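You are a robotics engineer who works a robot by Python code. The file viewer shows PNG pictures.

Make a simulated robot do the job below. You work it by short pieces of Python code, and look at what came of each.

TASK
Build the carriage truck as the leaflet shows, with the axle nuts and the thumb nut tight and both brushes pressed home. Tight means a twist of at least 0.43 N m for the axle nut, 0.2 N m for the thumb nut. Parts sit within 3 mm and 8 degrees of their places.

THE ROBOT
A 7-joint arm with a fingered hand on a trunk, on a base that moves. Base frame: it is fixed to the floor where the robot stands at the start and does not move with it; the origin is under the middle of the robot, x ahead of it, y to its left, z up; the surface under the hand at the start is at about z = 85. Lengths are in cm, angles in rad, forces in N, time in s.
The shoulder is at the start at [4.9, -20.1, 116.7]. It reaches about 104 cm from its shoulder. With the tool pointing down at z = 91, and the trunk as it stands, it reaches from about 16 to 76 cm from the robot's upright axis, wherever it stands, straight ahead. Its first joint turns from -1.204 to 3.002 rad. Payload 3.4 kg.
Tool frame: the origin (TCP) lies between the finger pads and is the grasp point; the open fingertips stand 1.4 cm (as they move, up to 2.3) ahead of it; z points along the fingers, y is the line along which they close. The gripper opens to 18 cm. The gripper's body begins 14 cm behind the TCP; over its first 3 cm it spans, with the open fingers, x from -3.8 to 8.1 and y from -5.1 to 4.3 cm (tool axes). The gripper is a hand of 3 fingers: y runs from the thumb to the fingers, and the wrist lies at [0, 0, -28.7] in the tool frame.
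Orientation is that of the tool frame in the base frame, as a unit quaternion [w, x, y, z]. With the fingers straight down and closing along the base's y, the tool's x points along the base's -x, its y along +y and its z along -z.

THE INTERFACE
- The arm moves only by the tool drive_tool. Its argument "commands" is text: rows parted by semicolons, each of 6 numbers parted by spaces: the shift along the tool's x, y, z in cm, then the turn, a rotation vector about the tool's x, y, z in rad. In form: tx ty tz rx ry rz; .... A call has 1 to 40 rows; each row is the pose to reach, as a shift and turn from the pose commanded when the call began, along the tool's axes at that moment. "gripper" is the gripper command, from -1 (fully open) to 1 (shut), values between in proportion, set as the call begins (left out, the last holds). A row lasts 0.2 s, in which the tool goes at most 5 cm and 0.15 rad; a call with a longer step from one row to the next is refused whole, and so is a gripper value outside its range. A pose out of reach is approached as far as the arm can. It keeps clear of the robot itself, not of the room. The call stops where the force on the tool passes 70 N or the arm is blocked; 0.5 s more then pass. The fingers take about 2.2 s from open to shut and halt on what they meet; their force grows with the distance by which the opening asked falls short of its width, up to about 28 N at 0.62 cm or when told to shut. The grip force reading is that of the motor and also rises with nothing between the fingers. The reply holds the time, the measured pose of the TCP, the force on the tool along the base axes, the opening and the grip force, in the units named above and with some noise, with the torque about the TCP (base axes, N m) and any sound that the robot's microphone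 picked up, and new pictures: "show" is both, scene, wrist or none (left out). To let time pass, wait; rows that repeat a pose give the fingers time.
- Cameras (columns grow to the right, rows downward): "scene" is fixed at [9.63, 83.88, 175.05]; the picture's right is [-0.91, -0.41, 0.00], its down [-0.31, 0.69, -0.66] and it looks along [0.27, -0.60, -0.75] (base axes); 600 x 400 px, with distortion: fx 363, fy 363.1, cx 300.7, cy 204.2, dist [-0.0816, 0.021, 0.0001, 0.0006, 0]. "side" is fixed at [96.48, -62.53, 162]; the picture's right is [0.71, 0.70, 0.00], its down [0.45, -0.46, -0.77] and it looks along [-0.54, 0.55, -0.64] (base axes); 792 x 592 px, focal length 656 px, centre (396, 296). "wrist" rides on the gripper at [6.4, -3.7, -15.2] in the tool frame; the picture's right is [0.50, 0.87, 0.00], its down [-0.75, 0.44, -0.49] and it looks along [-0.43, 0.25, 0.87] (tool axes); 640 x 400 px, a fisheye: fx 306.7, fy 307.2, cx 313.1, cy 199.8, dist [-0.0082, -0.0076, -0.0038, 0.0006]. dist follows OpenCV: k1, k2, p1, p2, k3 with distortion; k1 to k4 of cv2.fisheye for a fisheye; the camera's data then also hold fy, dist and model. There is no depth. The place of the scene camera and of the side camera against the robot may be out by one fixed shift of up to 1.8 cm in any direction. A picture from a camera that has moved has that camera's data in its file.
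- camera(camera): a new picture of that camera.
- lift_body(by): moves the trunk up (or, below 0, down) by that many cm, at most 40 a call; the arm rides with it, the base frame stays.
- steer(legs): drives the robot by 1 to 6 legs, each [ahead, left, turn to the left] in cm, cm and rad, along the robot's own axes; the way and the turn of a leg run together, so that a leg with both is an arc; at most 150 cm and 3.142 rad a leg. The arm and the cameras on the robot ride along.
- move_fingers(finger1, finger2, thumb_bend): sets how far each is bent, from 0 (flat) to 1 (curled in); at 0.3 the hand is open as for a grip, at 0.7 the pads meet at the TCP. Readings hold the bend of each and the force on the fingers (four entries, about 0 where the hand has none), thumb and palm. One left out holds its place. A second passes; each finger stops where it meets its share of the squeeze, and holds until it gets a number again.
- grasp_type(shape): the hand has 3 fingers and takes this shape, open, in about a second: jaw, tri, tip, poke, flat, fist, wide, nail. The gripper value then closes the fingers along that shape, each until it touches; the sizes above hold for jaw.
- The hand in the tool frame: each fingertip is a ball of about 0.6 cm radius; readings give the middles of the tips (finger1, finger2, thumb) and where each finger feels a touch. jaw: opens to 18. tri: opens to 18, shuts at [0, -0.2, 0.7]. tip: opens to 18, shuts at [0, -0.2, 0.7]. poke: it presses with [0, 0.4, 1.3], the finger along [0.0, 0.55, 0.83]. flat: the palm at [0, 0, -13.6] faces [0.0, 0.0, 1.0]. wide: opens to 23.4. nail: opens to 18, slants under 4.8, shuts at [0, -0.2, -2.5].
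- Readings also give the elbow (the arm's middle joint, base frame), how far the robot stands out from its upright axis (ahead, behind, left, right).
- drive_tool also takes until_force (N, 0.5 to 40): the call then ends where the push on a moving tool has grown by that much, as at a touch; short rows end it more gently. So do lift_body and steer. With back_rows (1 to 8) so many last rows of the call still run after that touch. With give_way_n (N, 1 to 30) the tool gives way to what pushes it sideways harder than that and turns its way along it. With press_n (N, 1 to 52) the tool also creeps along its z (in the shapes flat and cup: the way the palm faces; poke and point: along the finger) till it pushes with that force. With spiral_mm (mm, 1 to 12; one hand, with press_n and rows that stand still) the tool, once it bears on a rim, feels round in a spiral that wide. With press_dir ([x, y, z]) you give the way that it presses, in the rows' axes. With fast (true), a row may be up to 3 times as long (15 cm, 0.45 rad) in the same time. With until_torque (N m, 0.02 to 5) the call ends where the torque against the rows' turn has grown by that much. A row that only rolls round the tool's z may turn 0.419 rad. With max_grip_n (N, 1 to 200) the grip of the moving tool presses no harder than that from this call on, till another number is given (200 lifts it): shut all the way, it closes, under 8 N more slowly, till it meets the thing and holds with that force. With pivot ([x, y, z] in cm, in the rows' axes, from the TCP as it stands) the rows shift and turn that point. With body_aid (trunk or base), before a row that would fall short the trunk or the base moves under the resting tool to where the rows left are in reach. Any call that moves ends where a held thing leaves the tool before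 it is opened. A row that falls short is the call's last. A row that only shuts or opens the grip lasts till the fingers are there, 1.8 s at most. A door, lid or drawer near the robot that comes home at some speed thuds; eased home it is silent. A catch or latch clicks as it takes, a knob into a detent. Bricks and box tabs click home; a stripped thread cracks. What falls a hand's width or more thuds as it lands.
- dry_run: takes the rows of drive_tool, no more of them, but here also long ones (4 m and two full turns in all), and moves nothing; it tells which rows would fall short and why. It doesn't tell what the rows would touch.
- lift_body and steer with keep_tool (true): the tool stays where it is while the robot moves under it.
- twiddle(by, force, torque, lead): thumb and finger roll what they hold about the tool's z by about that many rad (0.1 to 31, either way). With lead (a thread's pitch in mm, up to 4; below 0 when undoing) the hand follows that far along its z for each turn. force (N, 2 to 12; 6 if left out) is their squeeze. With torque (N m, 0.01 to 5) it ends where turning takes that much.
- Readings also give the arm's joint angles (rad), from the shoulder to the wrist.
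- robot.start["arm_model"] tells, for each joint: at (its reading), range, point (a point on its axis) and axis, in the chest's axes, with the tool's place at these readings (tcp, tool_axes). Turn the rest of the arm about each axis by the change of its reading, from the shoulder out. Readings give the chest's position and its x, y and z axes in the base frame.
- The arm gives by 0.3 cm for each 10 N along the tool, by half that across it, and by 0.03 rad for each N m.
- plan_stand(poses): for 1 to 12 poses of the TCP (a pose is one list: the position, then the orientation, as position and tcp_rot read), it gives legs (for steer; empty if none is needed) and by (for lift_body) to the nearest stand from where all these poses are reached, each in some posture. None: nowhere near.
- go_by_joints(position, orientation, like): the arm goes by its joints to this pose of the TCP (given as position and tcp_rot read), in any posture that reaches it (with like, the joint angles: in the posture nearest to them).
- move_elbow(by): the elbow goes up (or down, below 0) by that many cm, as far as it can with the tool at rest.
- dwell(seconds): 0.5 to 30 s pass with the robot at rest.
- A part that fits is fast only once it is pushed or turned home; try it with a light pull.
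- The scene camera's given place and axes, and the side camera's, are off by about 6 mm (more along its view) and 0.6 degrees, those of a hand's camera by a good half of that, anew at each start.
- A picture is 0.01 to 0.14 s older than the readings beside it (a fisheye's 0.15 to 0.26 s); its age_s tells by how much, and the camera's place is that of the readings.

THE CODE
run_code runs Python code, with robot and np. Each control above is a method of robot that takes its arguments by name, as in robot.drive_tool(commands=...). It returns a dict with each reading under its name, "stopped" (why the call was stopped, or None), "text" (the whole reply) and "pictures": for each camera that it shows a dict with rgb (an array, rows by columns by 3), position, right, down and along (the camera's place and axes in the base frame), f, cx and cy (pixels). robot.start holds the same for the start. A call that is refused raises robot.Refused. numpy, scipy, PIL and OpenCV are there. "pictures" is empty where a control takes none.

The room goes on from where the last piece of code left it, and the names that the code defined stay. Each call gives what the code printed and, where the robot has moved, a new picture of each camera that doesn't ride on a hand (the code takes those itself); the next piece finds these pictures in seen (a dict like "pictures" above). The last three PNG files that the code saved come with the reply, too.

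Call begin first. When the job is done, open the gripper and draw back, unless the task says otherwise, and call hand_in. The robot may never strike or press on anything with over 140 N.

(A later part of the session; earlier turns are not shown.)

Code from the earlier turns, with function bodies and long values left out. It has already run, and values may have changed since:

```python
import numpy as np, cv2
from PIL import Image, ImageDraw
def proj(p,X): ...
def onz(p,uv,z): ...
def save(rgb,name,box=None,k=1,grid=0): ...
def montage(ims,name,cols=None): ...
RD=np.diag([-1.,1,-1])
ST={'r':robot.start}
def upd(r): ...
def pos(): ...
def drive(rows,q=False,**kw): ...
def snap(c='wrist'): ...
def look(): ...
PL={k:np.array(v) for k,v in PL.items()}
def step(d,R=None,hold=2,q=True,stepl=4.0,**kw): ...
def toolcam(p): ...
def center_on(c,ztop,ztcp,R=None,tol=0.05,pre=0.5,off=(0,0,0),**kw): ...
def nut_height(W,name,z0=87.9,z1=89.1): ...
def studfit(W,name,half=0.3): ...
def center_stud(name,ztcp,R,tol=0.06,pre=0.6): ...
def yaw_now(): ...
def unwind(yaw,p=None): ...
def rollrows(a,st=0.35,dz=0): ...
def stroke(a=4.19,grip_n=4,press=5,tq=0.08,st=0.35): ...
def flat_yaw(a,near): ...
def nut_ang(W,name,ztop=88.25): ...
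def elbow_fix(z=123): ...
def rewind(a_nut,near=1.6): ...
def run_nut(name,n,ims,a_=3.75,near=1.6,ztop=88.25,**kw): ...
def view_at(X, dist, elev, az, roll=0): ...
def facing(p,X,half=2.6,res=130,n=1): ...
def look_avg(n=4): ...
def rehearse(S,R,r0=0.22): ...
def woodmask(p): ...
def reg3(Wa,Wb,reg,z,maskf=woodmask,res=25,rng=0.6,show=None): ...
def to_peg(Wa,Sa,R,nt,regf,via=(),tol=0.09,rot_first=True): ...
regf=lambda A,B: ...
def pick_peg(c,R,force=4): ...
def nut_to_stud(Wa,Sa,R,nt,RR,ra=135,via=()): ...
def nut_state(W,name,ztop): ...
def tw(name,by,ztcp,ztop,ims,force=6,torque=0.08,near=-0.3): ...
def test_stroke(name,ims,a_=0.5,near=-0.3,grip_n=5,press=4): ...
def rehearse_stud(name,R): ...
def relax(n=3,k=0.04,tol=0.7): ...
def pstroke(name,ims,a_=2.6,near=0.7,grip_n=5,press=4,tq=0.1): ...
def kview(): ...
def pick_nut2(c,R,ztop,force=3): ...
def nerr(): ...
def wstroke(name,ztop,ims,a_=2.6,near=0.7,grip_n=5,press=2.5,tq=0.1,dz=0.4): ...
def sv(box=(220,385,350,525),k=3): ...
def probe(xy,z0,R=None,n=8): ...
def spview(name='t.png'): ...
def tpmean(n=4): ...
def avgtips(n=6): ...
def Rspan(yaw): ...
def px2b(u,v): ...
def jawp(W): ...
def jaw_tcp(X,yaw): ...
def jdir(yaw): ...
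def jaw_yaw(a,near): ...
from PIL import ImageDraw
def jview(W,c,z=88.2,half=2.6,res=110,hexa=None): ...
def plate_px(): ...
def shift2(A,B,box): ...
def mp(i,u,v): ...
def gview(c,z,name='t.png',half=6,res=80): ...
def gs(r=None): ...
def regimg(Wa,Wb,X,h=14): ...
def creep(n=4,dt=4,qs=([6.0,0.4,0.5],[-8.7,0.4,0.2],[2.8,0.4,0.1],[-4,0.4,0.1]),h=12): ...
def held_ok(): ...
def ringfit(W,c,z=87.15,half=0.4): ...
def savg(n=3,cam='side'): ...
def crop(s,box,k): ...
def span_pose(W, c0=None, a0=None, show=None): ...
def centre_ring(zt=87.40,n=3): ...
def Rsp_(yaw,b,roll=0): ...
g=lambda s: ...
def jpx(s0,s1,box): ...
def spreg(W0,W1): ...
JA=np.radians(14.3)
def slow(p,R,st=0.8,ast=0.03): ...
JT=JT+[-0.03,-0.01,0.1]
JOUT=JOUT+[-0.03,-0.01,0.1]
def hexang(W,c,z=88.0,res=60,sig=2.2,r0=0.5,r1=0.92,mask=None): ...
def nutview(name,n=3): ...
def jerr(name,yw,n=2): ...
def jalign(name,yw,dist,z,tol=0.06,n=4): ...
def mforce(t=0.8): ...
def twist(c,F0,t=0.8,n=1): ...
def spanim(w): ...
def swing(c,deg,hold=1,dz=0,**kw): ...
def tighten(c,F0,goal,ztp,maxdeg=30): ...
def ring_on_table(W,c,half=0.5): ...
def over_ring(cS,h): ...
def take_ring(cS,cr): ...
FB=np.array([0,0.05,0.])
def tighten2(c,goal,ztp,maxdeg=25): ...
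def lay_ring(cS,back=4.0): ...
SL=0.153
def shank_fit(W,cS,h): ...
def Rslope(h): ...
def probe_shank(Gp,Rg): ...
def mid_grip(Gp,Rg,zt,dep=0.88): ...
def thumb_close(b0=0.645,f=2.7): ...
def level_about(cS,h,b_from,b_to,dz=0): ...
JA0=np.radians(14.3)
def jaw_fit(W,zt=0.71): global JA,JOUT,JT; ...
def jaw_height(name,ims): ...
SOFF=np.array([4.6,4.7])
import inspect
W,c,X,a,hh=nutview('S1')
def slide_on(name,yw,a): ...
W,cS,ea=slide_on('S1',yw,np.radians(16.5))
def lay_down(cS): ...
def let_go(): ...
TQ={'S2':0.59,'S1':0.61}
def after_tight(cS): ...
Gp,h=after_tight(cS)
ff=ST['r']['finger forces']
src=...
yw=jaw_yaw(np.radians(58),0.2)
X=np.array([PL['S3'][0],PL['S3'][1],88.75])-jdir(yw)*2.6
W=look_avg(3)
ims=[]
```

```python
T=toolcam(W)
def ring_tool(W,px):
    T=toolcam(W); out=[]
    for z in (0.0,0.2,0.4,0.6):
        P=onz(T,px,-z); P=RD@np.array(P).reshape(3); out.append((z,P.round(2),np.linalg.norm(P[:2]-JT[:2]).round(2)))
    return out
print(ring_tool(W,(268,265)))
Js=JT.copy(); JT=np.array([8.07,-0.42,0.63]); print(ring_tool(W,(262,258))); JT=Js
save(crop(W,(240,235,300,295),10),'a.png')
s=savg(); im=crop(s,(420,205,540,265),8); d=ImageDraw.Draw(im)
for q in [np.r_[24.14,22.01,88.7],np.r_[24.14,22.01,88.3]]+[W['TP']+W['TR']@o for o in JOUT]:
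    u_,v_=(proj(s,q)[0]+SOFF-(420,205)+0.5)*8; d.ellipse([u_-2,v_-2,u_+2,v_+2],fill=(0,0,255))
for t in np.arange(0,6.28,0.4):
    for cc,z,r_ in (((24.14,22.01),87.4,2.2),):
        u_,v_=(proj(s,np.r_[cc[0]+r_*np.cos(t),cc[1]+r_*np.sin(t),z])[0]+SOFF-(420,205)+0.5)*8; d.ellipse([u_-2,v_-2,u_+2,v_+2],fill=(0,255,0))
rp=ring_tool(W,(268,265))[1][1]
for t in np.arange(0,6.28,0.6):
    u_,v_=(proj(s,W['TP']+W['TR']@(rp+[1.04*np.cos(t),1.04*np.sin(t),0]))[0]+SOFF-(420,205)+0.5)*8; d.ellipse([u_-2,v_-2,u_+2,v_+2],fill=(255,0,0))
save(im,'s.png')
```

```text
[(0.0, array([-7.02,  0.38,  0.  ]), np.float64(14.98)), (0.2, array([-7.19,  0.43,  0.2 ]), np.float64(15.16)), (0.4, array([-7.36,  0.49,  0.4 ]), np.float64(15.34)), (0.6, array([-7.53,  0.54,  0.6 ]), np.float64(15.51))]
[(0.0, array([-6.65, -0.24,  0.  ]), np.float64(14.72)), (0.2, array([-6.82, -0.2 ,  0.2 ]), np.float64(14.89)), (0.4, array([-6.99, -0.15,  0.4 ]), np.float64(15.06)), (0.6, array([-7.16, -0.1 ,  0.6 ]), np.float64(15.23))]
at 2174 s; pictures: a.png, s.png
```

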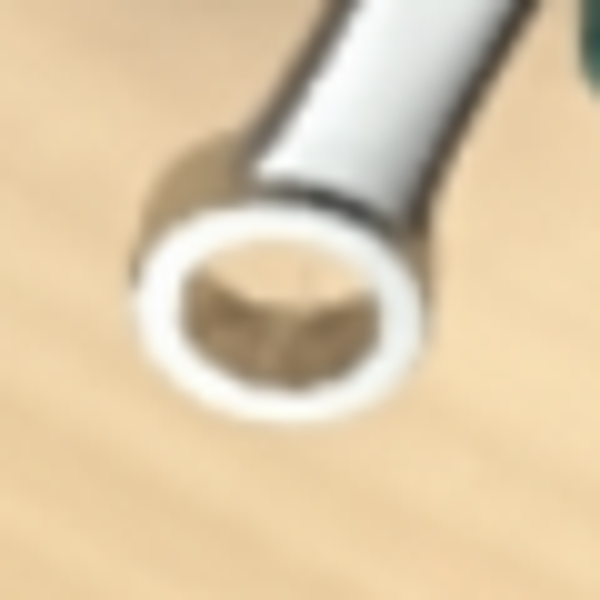

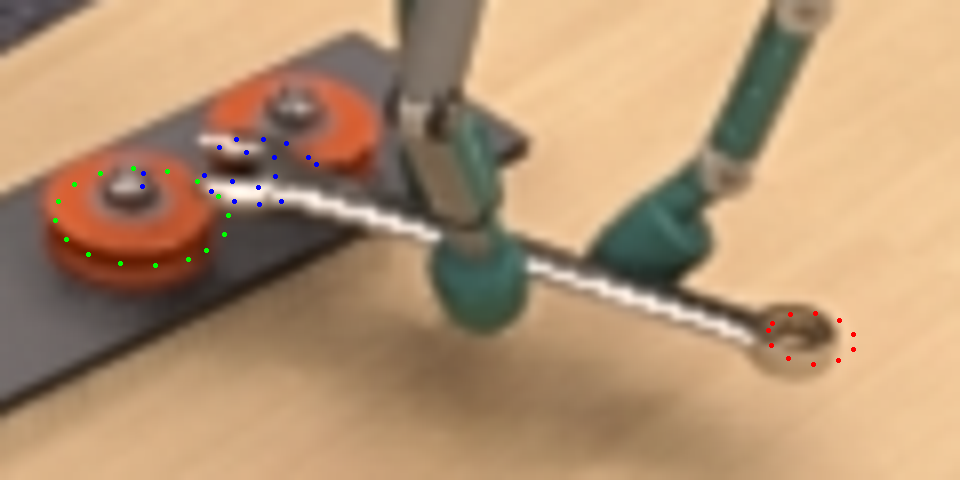

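```python
jaw_fit(W,0.75); PL['S3']=np.array([24.1,22.03,88.7]) if len(PL['S3'])==3 else np.array([24.1,22.03])
aS=np.radians(57.6); yw=jaw_yaw(aS,0.2); print(yw)
W,c=jalign('S3',yw,2.0,88.3,tol=0.12,n=2)
W,c=jalign('S3',yw,1.8,87.96)
W,c,ea,el,jz,sc=jerr('S3',yw); print(ea,el,jz,sc); gs(); print(mforce())
save(jview(W,c,hexa=(c,aS)),'j.png')
```

```text
jaw fit 0.02 -0.46 th 4.5 JA 18.2 0.255
0.16410888234537313
  along 2.54 lat 0.22 z 88.92 yaw -0.4 0.26
  along 2.0 lat 0.15 z 88.21 yaw 0.1 0.27
  along 2.05 lat 0.04 z 88.44 yaw -0.0 0.26
  along 1.74 lat 0.05 z 87.88 yaw 0.1 0.25
  along 1.78 lat -0.07 z 87.91 yaw 0.1 0.25
  along 1.83 lat 0.04 z 88.0 yaw -0.4 0.26
1.8334938669649863 0.044512831530750405 88.00389784795263 0.2527040122613362
  tips [[1.86, 1.17, 0.6], [-1.98, 1.35, 0.77], [0.01, -1.09, 0.77]] ff [1.8, 1.6, 3.6] touch [[1.86, 0.63, 0.7], [-1.89, 0.77, 0.71], [-0.04, -0.71, 0.66]] [0.63, 0.63, 0.68]
(array([ 0.13, -0.04, -0.91]), array([-0.02, -0.01,  0.02]))
at 2180 s; pictures: scene, side, j.png
```

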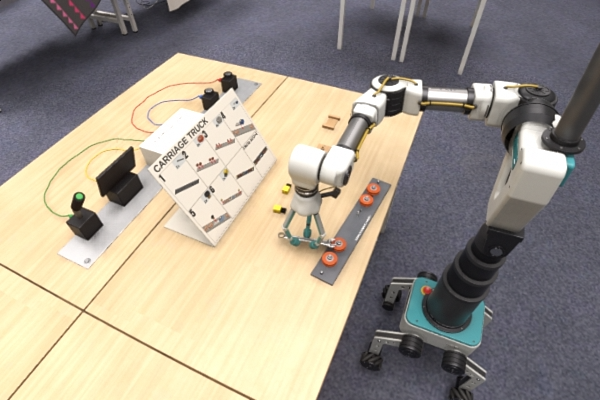

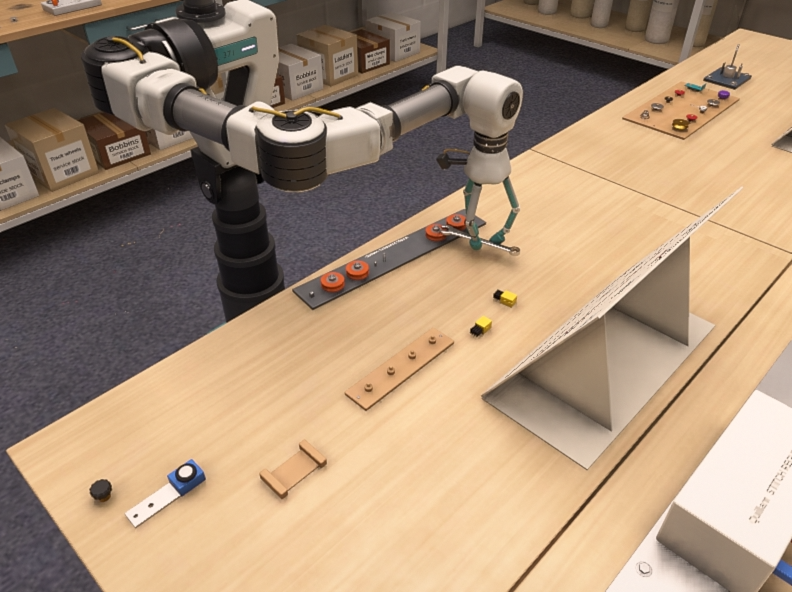

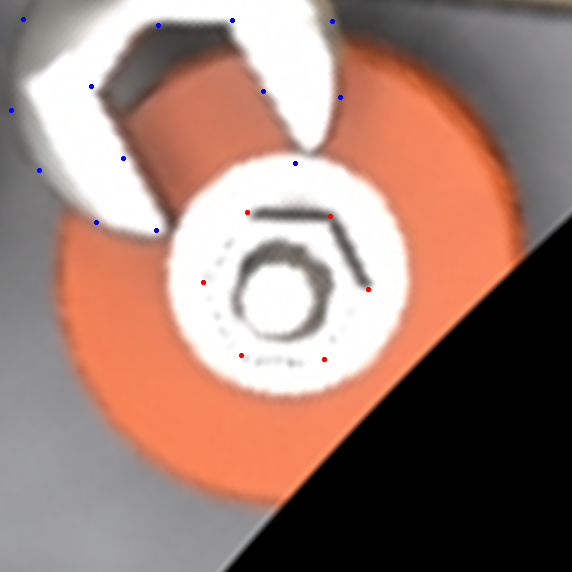

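```python
W,cS,ea=slide_on('S3',yw,aS)
```

```text
along 1.82 lat 0.09 z 88.0 F [ 0.  -0.1 -0.9] 0.26
 along 1.4 lat -0.05 z 87.98 F [ 0.2  0.2 -0.6] 0.26
 along 0.92 lat -0.04 z 87.96 F [-0.2  0.2 -1. ] 0.26
 along 0.46 lat -0.05 z 88.01 F [ 0.1 -0.1 -0.6] 0.26
 along 0.15 lat -0.07 z 88.0 F [-0.1  0.3 -0.8] 0.27
 along -0.04 lat -0.03 z 88.09 F [ 0.   0.2 -0.5] 0.26
  tips [[1.86, 1.17, 0.6], [-1.98, 1.35, 0.77], [0.01, -1.09, 0.77]] ff [2.1, 1.5, 3.2] touch [[1.86, 0.6, 0.66], [-1.93, 0.79, 0.65], [0.0, -0.71, 0.65]] [0.63, 0.63, 0.68]
at 2195 s; pictures: scene, side, j.png
```

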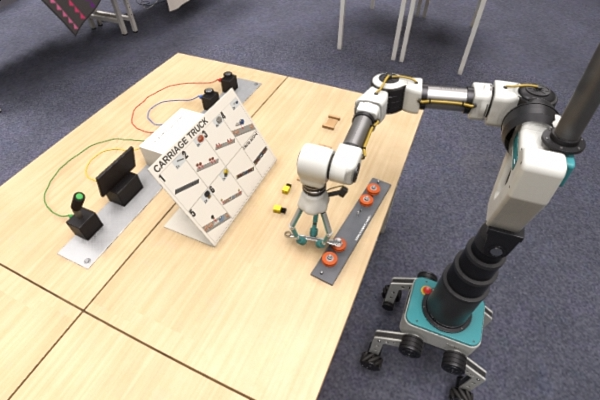

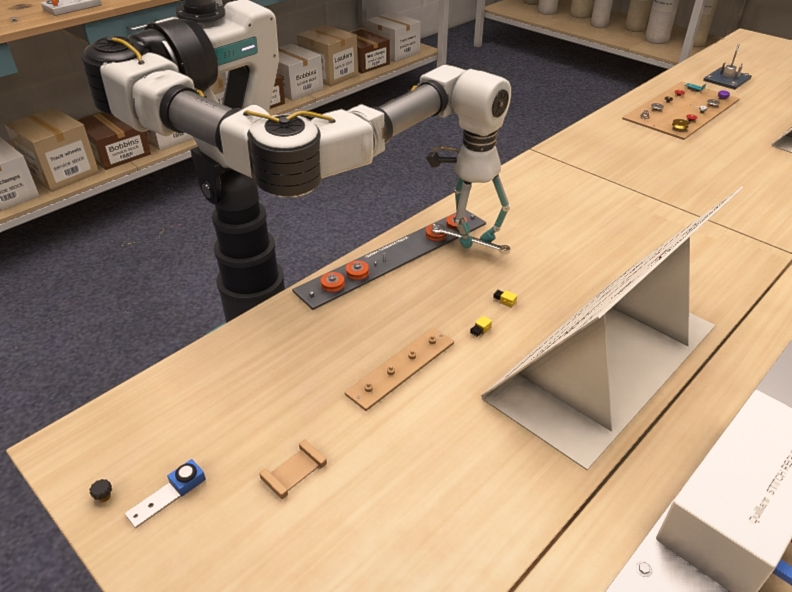

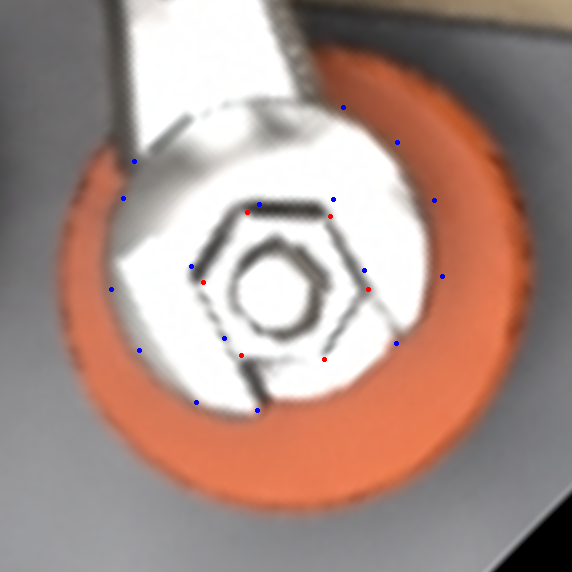

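```python
def lay_down(cS):
    h=yaw_now()+(JA-JA0)
    r=level_about(cS,h,0,SL,dz=-0.12); gs(); F,T=mforce(); print(F)
    if F[2]<-0.1 and not r['stopped']:
        r=level_about(cS,h,0,0.02,dz=-0.03); gs(); F,T=mforce(); print(F)
    return h
print(np.degrees(JA0))
h=lay_down(cS); W=look(); Image.fromarray(W['rgb'].astype(np.uint8)).save('w.png'); print(jawp(W))
```

```text
14.3
t 2198.6 p [31.77, 24.11, 87.41] z [-0.152 -0.005 -0.988] yaw 0.172 F [1.8, 0.1, 0.7] T [0.01, -0.01, 0.02] gap 1.56 gf 3.1 ff [0.3, 2.7, 0.0, 0.0, 3.3, 0.0] stop None
  tips [[2.03, 1.13, 0.78], [-2.01, 1.1, 0.72], [0.01, -1.19, 0.8]] ff [0.3, 2.7, 3.3] touch [[1.96, 0.51, 0.8], [-2.01, 0.6, 0.7], [-0.02, -0.78, 0.79]] [0.63, 0.63, 0.68]
[ 0.77 -0.37  0.19]
[23.985 22.065 87.89 ]
at 2199 s; pictures: scene, side, w.png
```

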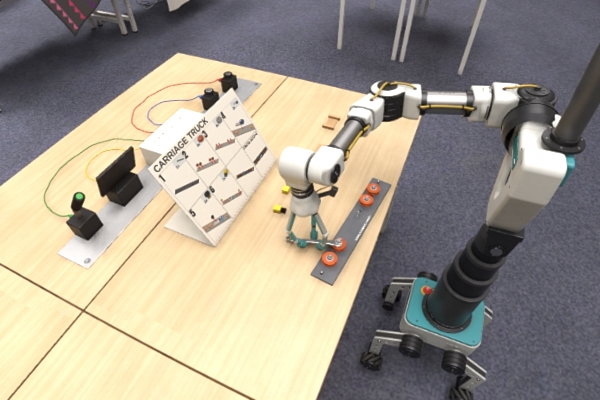

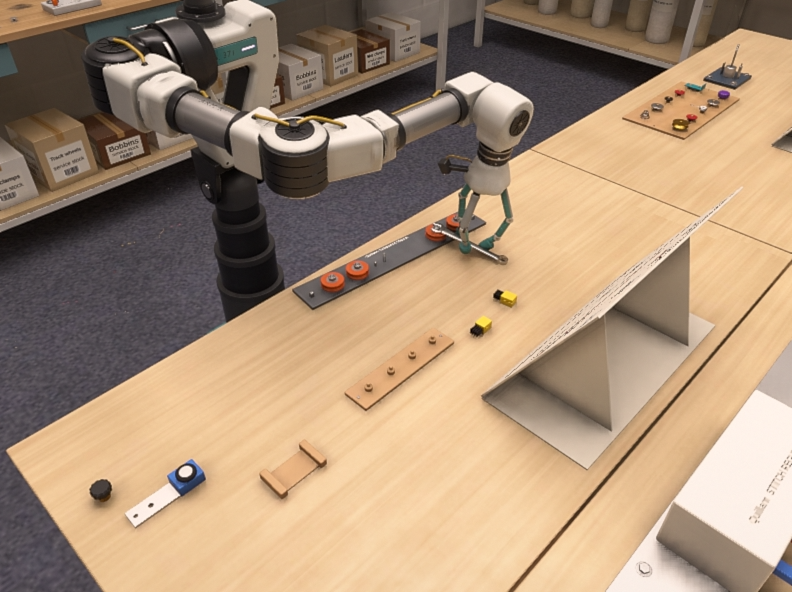

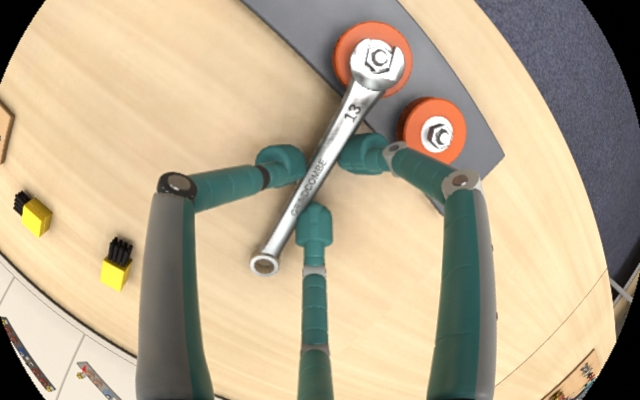

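```python
rp=onz(W,(265,265),86.1); rp=np.array(rp).reshape(3); h=np.arctan2(rp[1]-cS[1],rp[0]-cS[0]); print(rp,np.degrees(h),np.linalg.norm((rp-cS)[:2]))
let_go()
W,cr,im=over_ring(cS,h); save(im,'r.png'); Image.fromarray(W['rgb'].astype(np.uint8)).save('w.png')
```

```text
[38.765 25.531 86.1  ] 13.521222790252722 15.082634581840614
  tips [[1.89, 1.13, 0.67], [-1.93, 1.16, 0.74], [0.02, -2.21, 0.69]] ff [0.0, 0.1, 0.1] touch None [0.63, 0.63, 0.63]
  tips [[2.24, 1.36, 0.75], [-2.31, 1.37, 0.77], [0.02, -2.21, 0.69]] ff [0.0, 0.0, 0.0] touch None [0.61, 0.61, 0.63]
t 2205.6 p [31.69, 24.08, 89.88] z [-0.156 -0.003 -0.988] yaw 0.169 F [-0.5, -0.4, 0.2] T [0.02, 0.01, 0.0] gap 2.65 gf 0.1 ff [0.0, 0.0, 0.0, 0.0, 0.0, 0.0] stop None
[38.801 25.54  86.12 ] [38.884 25.323 86.12 ] 0.15673516145586863
at 2208 s; pictures: scene, side, r.png, w.png
```

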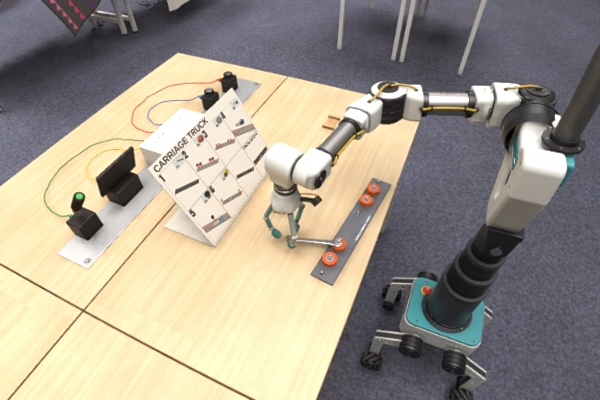

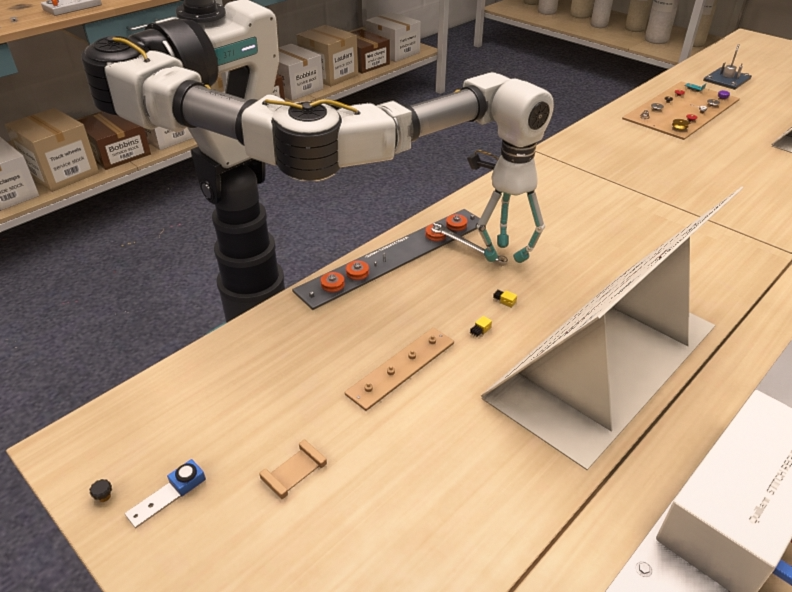

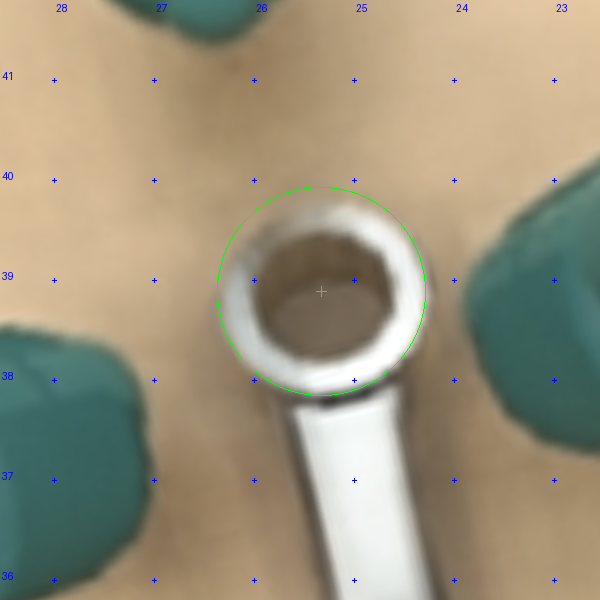

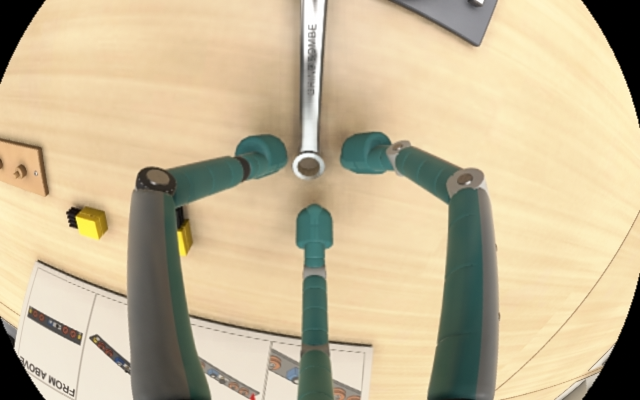

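```python
s0=savg()
u=take_ring(cS,cr); print(twist(cS,FB))
if held_ok():
    H=tighten2(cS,0.6,88.65,maxdeg=25)
s1=savg(); montage([crop(s0,(280,195,540,320),4),crop(s1,(280,195,540,320),4)],'s.png',1)
```

```text
ring [38.88 25.34 86.12] 0.16 [-0.07 -0.37 -1.13]
  ring [38.83 25.37 86.12] 0.17 [-0.08  0.02 -0.62]
  ring [38.93 25.34 86.12] 0.19 [ 0.03  0.05 -0.13]
  tips [[1.36, 0.82, 0.7], [-1.2, 0.71, 0.72], [0.04, -1.39, 0.73]] ff [6.7, 6.7, 6.3] touch [[0.93, 0.58, 0.7], [-0.86, 0.62, 0.74], [0.11, -0.99, 0.69]] [0.66, 0.66, 0.66]
t 2219.1 p [39.12, 25.21, 88.57] z [ 0.005 -0.005 -1.   ] yaw -0.289 F [0.0, -1.0, -0.9] T [-0.05, -0.07, 0.02] gap 1.77 gf 6.5 ff [7.2, 6.8, 0.1, 0.1, 5.9, 0.1] stop None
  tips [[1.36, 0.82, 0.7], [-1.21, 0.66, 0.69], [0.04, -1.39, 0.73]] ff [7.2, 6.8, 5.9] touch [[1.12, 0.59, 0.69], [-0.79, 0.57, 0.69], [0.17, -1.02, 0.69]] [0.66, 0.67, 0.66]
(np.float64(-0.049923999999999975), np.float64(-0.02), array([ 0.6 , -0.07, -0.71]))
1.4 h 11.2 z 88.82 tau -0.028 Tz 0.0 Fr 0.2 F [ 0.2 -0.1 -0.8] ff [7.0, 6.2, 5.6] [0.71, 0.68, 0.68] None None
2.8 h 9.5 z 88.65 tau 0.095 Tz 0.0 Fr 2.9 F [ 2.7  1.1 -0.5] ff [6.7, 7.3, 5.7] [0.66, 0.7, 0.74] None None
4.2 h 8.1 z 88.66 tau 0.127 Tz 0.0 Fr 1.6 F [ 1.5  1.  -0.2] ff [5.0, 4.7, 3.7] [0.74, 0.76, 0.66] None None
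5.6 h 6.9 z 88.67 tau 0.116 Tz -0.0 Fr 0.4 F [ 0.3  0.8 -0.5] ff [5.4, 4.5, 3.8] [0.74, 0.75, 0.64] None None
7.0 h 5.5 z 88.6 tau 0.182 Tz -0.01 Fr 1.2 F [ 1.   1.4 -0.3] ff [5.6, 5.0, 3.6] [0.65, 0.78, 0.73] None None
8.4 h 4.3 z 88.73 tau 0.34 Tz 0.02 Fr 0.0 F [-0.2  2.1 -0.6] ff [6.1, 4.6, 3.5] [0.66, 0.7, 0.8] None None
9.3 h 3.4 z 88.76 tau 0.182 Tz -0.02 Fr 0.3 F [ 0.2  1.3 -0.5] ff [5.7, 4.7, 3.7] [0.7, 0.68, 0.69] None None
10.7 h 1.5 z 88.58 tau 0.288 Tz -0.0 Fr 0.2 F [ 0.   1.9 -0.3] ff [5.9, 4.2, 3.3] [0.71, 0.8, 0.65] None None
12.1 h 0.6 z 88.67 tau 0.378 Tz 0.01 Fr 1.0 F [ 0.9  2.4 -0.4] ff [7.9, 6.5, 4.3] [0.72, 0.8, 0.76] None None
13.0 h -0.3 z 88.78 tau 0.347 Tz -0.01 Fr 1.6 F [ 1.6  2.4 -0.5] ff [8.3, 6.8, 3.0] [0.67, 0.72, 0.57] None None
13.9 h -1.2 z 88.33 tau 0.424 Tz -0.02 Fr 1.2 F [ 1.2  2.8 -0.2] ff [8.7, 6.4, 2.8] [0.69, 0.77, 0.52] None None
14.8 h -1.7 z 88.64 tau 0.41 Tz -0.02 Fr 0.5 F [ 0.5  2.8 -0.3] ff [8.9, 6.0, 3.1] [0.69, 0.7, 0.6] None None
15.7 h -2.6 z 88.66 tau 0.439 Tz -0.01 Fr 1.0 F [ 1.1  2.9 -0.6] ff [8.6, 5.9, 2.5] [0.69, 0.73, 0.61] None None
16.6 h -4.1 z 88.69 tau 0.513 Tz 0.01 Fr 1.7 F [ 1.9  3.2 -0.5] ff [8.9, 6.5, 2.4] [0.71, 0.7, 0.56] None None
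17.5 h -5.0 z 88.55 tau 0.505 Tz -0.01 Fr 1.0 F [ 1.2  3.3 -0.4] ff [8.8, 5.9, 2.3] [0.71, 0.71, 0.59] None None
18.4 h -5.8 z 88.69 tau 0.514 Tz -0.01 Fr 0.8 F [ 1.1  3.4 -0.2] ff [9.0, 5.9, 2.1] [0.69, 0.73, 0.58] None None
19.3 h -6.5 z 88.59 tau 0.523 Tz -0.02 Fr 0.8 F [ 1.2  3.5 -0.2] ff [8.9, 5.9, 2.2] [0.8, 0.7, 0.6] None None
20.2 h -7.1 z 88.55 tau 0.612 Tz 0.0 Fr 0.6 F [ 1.1  3.9 -0.3] ff [8.8, 5.9, 2.1] [0.66, 0.72, 0.59] None None
21.1 h -8.5 z 88.53 tau 0.619 Tz 0.0 Fr 1.0 F [ 1.5  3.9 -0.2] ff [8.9, 5.9, 1.8] [0.75, 0.74, 0.57] None None
at 2271 s; pictures: scene, side, s.png
```

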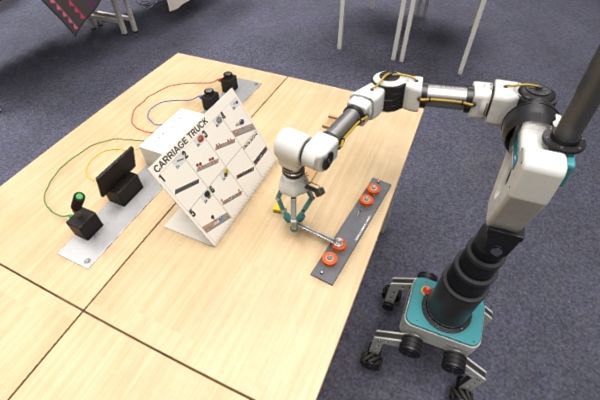

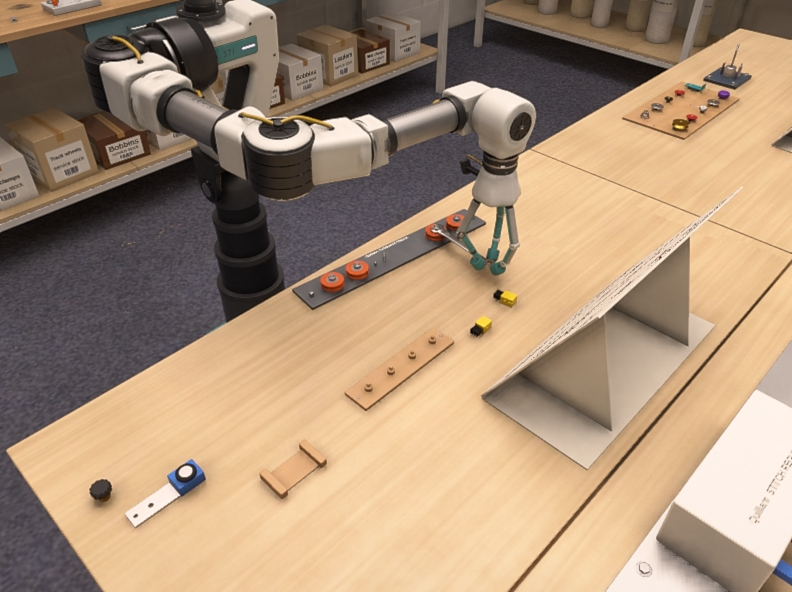

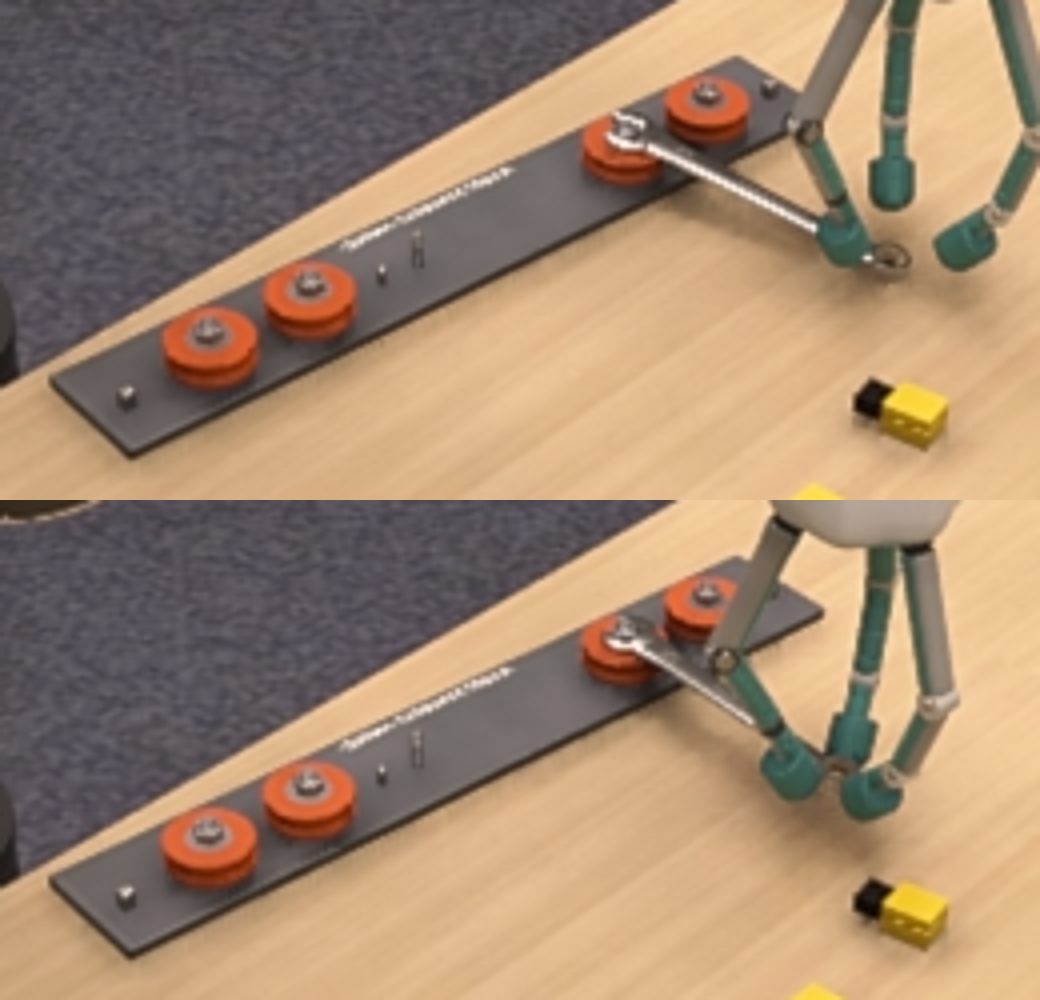

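```python
TQ['S3']=0.61
Gp,h=after_tight(cS)
```

```text
after easing (np.float64(-0.055658499999999986), np.float64(-0.04), array([ 1.03, -0.19, -0.26]))
t 2278.1 p [39.28, 20.68, 86.48] z [-0.001 -0.004 -1.   ] yaw -0.588 F [0.7, -0.5, 0.1] T [0.02, 0.04, -0.02] gap 1.81 gf 4.7 ff [6.1, 4.8, 0.1, 0.0, 3.0, 0.0] stop None
h -4.804624126514232
  shank off 0.4 da -0.2 [32.01 21.74 86.73]
at 2283 s; pictures: scene, side, sh.png, w.png
```

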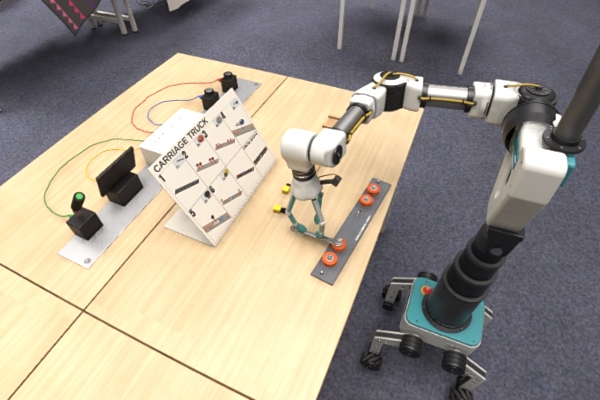

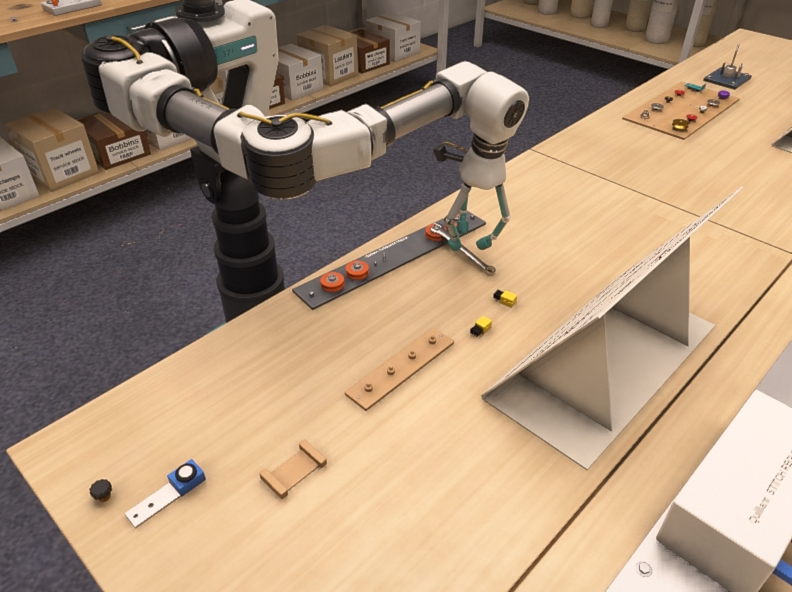

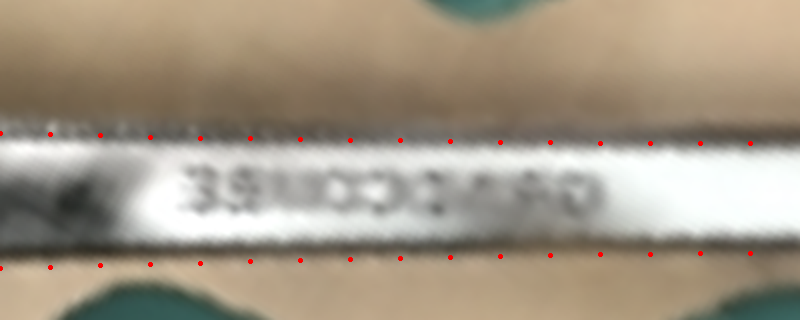

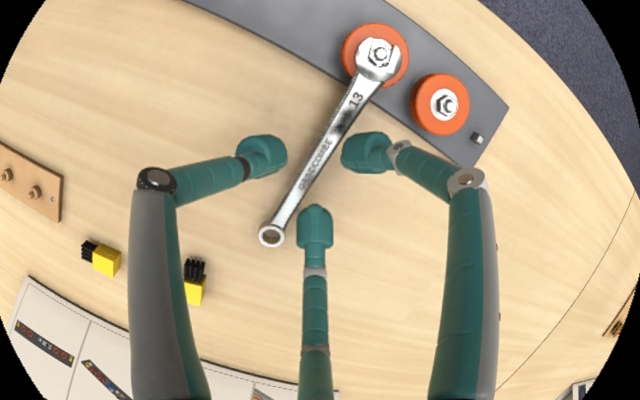

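```python
Gp=Gp+np.array([-np.sin(h),np.cos(h),0])*(-0.1)
Rg=Rslope(h); zt=probe_shank(Gp,Rg); print(zt)
if abs(zt+1.7)<0.2:
    pg=mid_grip(Gp,Rg,zt); b=thumb_close(); gs(); print(mforce())
W=look_avg(2); Image.fromarray(W['rgb'].astype(np.uint8)).save('w.png')
```

```text
[0.55, -0.14, 4.37] [2.4, 2.1, 0.1] [[0.79, 0.61, 1.44], [-0.79, 0.63, 1.54], None]
   [0.63, 0.13, 4.66] [2.3, 2.0, 0.0] [[0.75, 0.52, 1.39], [-0.8, 0.61, 1.53], None]
   [0.38, -0.14, 4.67] [2.8, 1.7, 0.0] [[0.8, 0.65, 1.41], [-0.74, 0.64, 1.55], None]
  TCP at touch (tool z from mid-plane) -1.7 touch z 1.48
-1.695478186772574
  err [0.04 0.15 1.21]
  err [ 0.03 -0.02  0.01]
0.674  tips [[1.94, 1.07, 0.79], [-1.92, 1.08, 0.79], [0.0, -1.34, 0.67]] ff [0.1, 1.2, 1.1] touch [None, [-1.91, 0.56, 0.8], [-0.07, -0.89, 0.73]] [0.63, 0.63, 0.66]
0.679  tips [[1.88, 1.13, 0.7], [-1.94, 1.05, 0.61], [0.0, -1.34, 0.67]] ff [0.1, 0.3, 0.7] touch [None, [-1.87, 0.48, 0.75], [0.02, -0.82, 0.7]] [0.63, 0.63, 0.66]
0.684  tips [[1.87, 1.22, 0.84], [-1.89, 1.23, 0.79], [-0.05, -1.14, 0.75]] ff [0.9, 2.7, 4.2] touch [[1.87, 0.63, 0.68], [-1.88, 0.69, 0.83], [0.06, -0.74, 0.74]] [0.63, 0.63, 0.68]
  tips [[1.87, 1.22, 0.84], [-1.89, 1.23, 0.79], [-0.05, -1.14, 0.75]] ff [0.9, 2.7, 4.2] touch [[1.87, 0.63, 0.68], [-1.88, 0.69, 0.83], [0.06, -0.74, 0.74]] [0.63, 0.63, 0.68]
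(array([ 0.15, -0.05, -0.15]), array([-0.03,  0.04,  0.02]))
at 2302 s; pictures: scene, side, w.png
```

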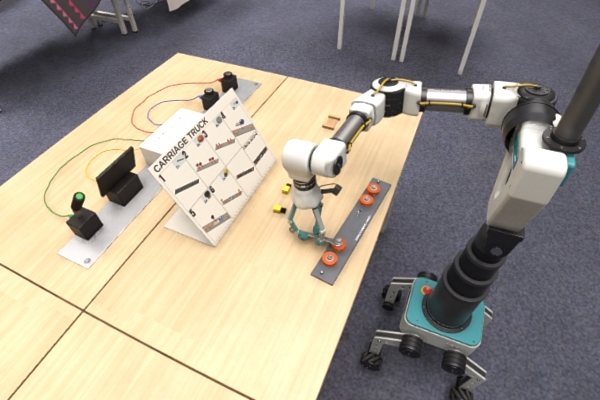

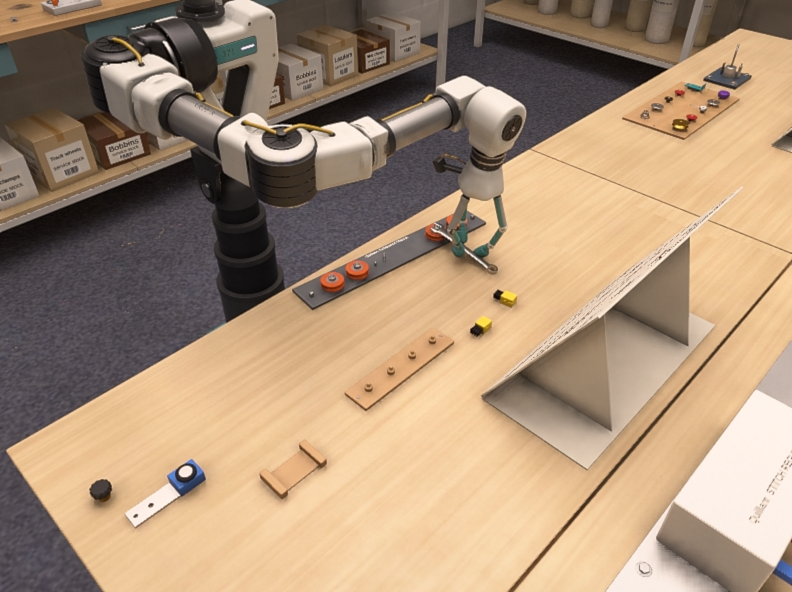

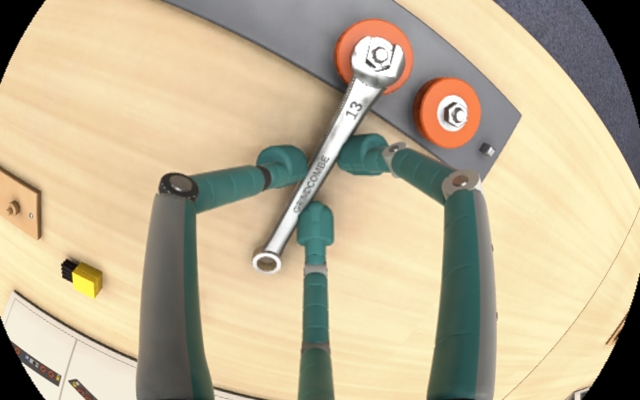

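```python
r=drive([np.r_[0,-0.05*f,0,0,0,-0.015*f] for f in (0.25,0.5,0.75,1,1,1)],q=True); gs()
r=level_about(cS,h,SL,0); gs(); print(mforce())
W=look_avg(2); jaw_fit(W,0.72); print(JT,jawp(W)); Image.fromarray(W['rgb'].astype(np.uint8)).save('w0.png')
tc=ST['r'].get('touch') or [None]*3
if held_ok() and all(t is not None and abs(t[2]-0.72)<0.17 for t in tc):
    r=step(-jdir(yaw_now())*2.4,stepl=0.1,until_force=3,q=False); gs()
    if held_ok():
        r=step([0,0,0.7],stepl=0.1,q=False); gs()
W=look_avg(3); jaw_fit(W,0.72); print(JT,jawp(W)); Image.fromarray(W['rgb'].astype(np.uint8)).save('w.png')
_=nutview('S3')
```

```text
tips [[1.87, 1.22, 0.84], [-1.89, 1.23, 0.79], [-0.05, -1.14, 0.75]] ff [1.7, 2.4, 4.1] touch [[1.84, 0.65, 0.72], [-1.93, 0.68, 0.78], [-0.02, -0.74, 0.77]] [0.63, 0.63, 0.68]
t 2307.0 p [32.06, 21.9, 88.85] z [-0.002  0.002 -1.   ] yaw -0.074 F [0.5, -0.5, -0.4] T [0.01, 0.02, 0.01] gap 1.49 gf 3.6 ff [1.5, 2.6, 0.2, 0.0, 4.2, 0.0] stop None
  tips [[1.87, 1.22, 0.84], [-1.89, 1.12, 0.78], [-0.04, -1.07, 0.85]] ff [1.5, 2.6, 4.2] touch [[1.89, 0.57, 0.81], [-1.93, 0.71, 0.85], [-0.02, -0.69, 0.76]] [0.63, 0.63, 0.68]
(array([-0.01, -0.49, -0.56]), array([-0.03,  0.01,  0.01]))
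  jaw fit -0.02 -0.22 th 5.0 JA 17.6 0.223
[ 7.986 -0.463  0.72 ] [24.093 22.067 88.125]
t 2313.2 p [34.36, 22.47, 88.92] z [-0.002  0.002 -1.   ] yaw -0.074 F [0.7, 0.2, -1.3] T [0.02, -0.01, 0.0] gap 1.48 gf 3.7 ff [1.7, 2.2, 0.0, 0.0, 3.9, 0.1] stop None
  tips [[1.89, 1.22, 0.82], [-1.89, 1.12, 0.78], [-0.04, -1.07, 0.85]] ff [1.7, 2.2, 3.9] touch [[1.9, 0.67, 0.94], [-1.93, 0.61, 0.83], [0.02, -0.71, 0.78]] [0.63, 0.63, 0.68]
t 2315.1 p [34.47, 22.5, 89.56] z [-0.002  0.002 -1.   ] yaw -0.074 F [0.2, 0.4, -0.7] T [0.03, 0.01, -0.01] gap 1.48 gf 4.0 ff [1.7, 2.2, 0.0, 0.1, 3.9, 0.0] stop None
  tips [[1.89, 1.22, 0.82], [-1.89, 1.12, 0.78], [-0.04, -1.07, 0.85]] ff [1.7, 2.2, 3.9] touch [[1.85, 0.77, 0.82], [-1.9, 0.6, 0.79], [0.03, -0.69, 0.83]] [0.63, 0.63, 0.68]
  jaw fit -0.04 -0.1 th -0.5 JA 14.4 0.215
[ 8.006 -0.343  0.72 ] [26.437 22.778 88.803]
S3 stud [24.09 22.03] 0.25 hex [24.09 22.08] 40.0 0.29 grad [42.82  0.56] jaw [26.44 22.78 88.8 ]
at 2315 s; pictures: scene, side, w0.png, w.png
```

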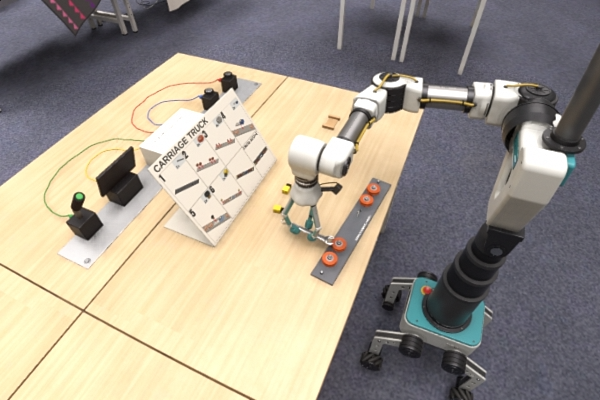

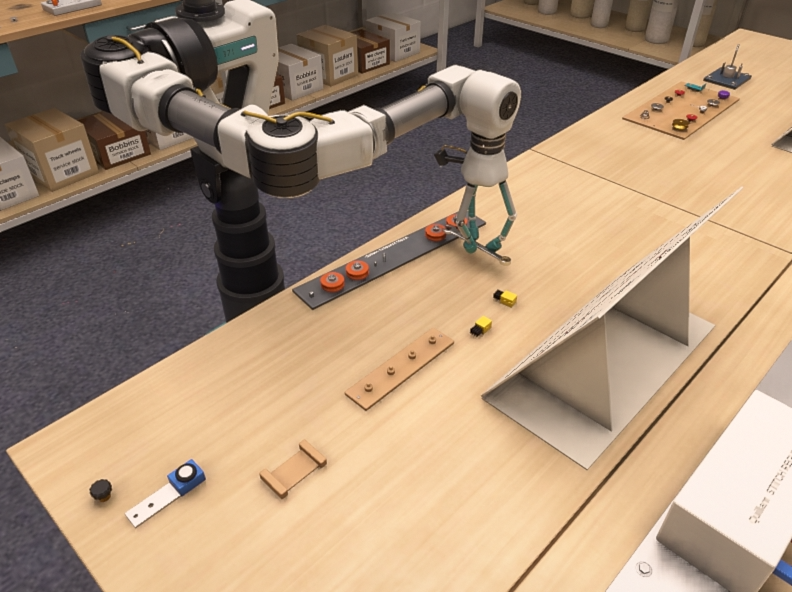

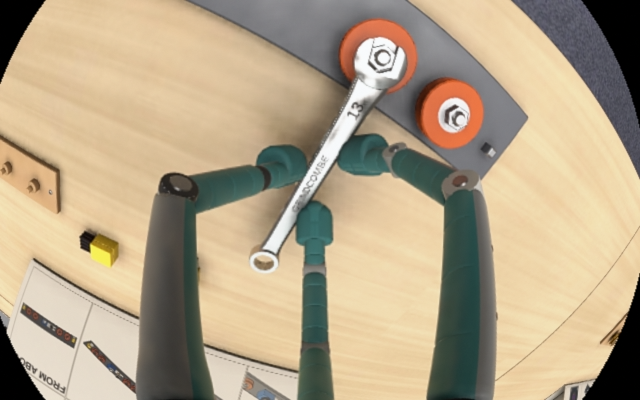

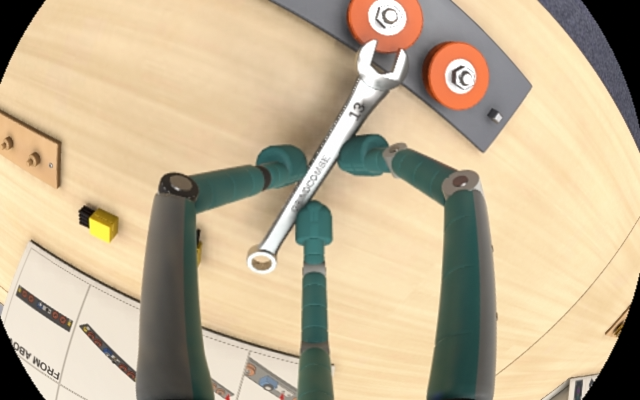

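```python
s=savg(); sc_=savg('scene') if 'cam' in inspect.signature(savg).parameters else snap('scene')
a=crop(s,(420,205,540,275),8); b=crop(W,(330,25,430,125),6); c_=crop(W,(235,225,305,285),8)
save(a,'s.png'); montage([b,c_],'w.png',2); save(crop(sc_,(270,205,350,260),10),'c.png'); gs()
```

```text
Traceback (most recent call last):
  File "code197", line 1, in <module>
    s=savg(); sc_=savg('scene') if 'cam' in inspect.signature(savg).parameters else snap('scene')
                  ~~~~^^^^^^^^^
  File "code147", line 3, in savg
    for i in range(n-1): a+=snap(cam)['rgb']
                   ~^~
TypeError: unsupported operand type(s) for -: 'str' and 'int'
at 2315 s; pictures: none, as the robot has not moved
```

```python
s=savg(); sc_=savg(cam='scene')
a=crop(s,(420,205,540,275),8); b=crop(W,(330,25,430,125),6); c_=crop(W,(235,225,305,285),8)
save(a,'s.png'); montage([b,c_],'w.png',2); save(crop(sc_,(270,205,350,260),10),'c.png'); gs()
```

```text
tips [[1.89, 1.22, 0.82], [-1.89, 1.12, 0.78], [-0.04, -1.07, 0.85]] ff [1.7, 2.2, 3.9] touch [[1.85, 0.77, 0.82], [-1.9, 0.6, 0.79], [0.03, -0.69, 0.83]] [0.63, 0.63, 0.68]
at 2315 s; pictures: s.png, w.png, c.png
```

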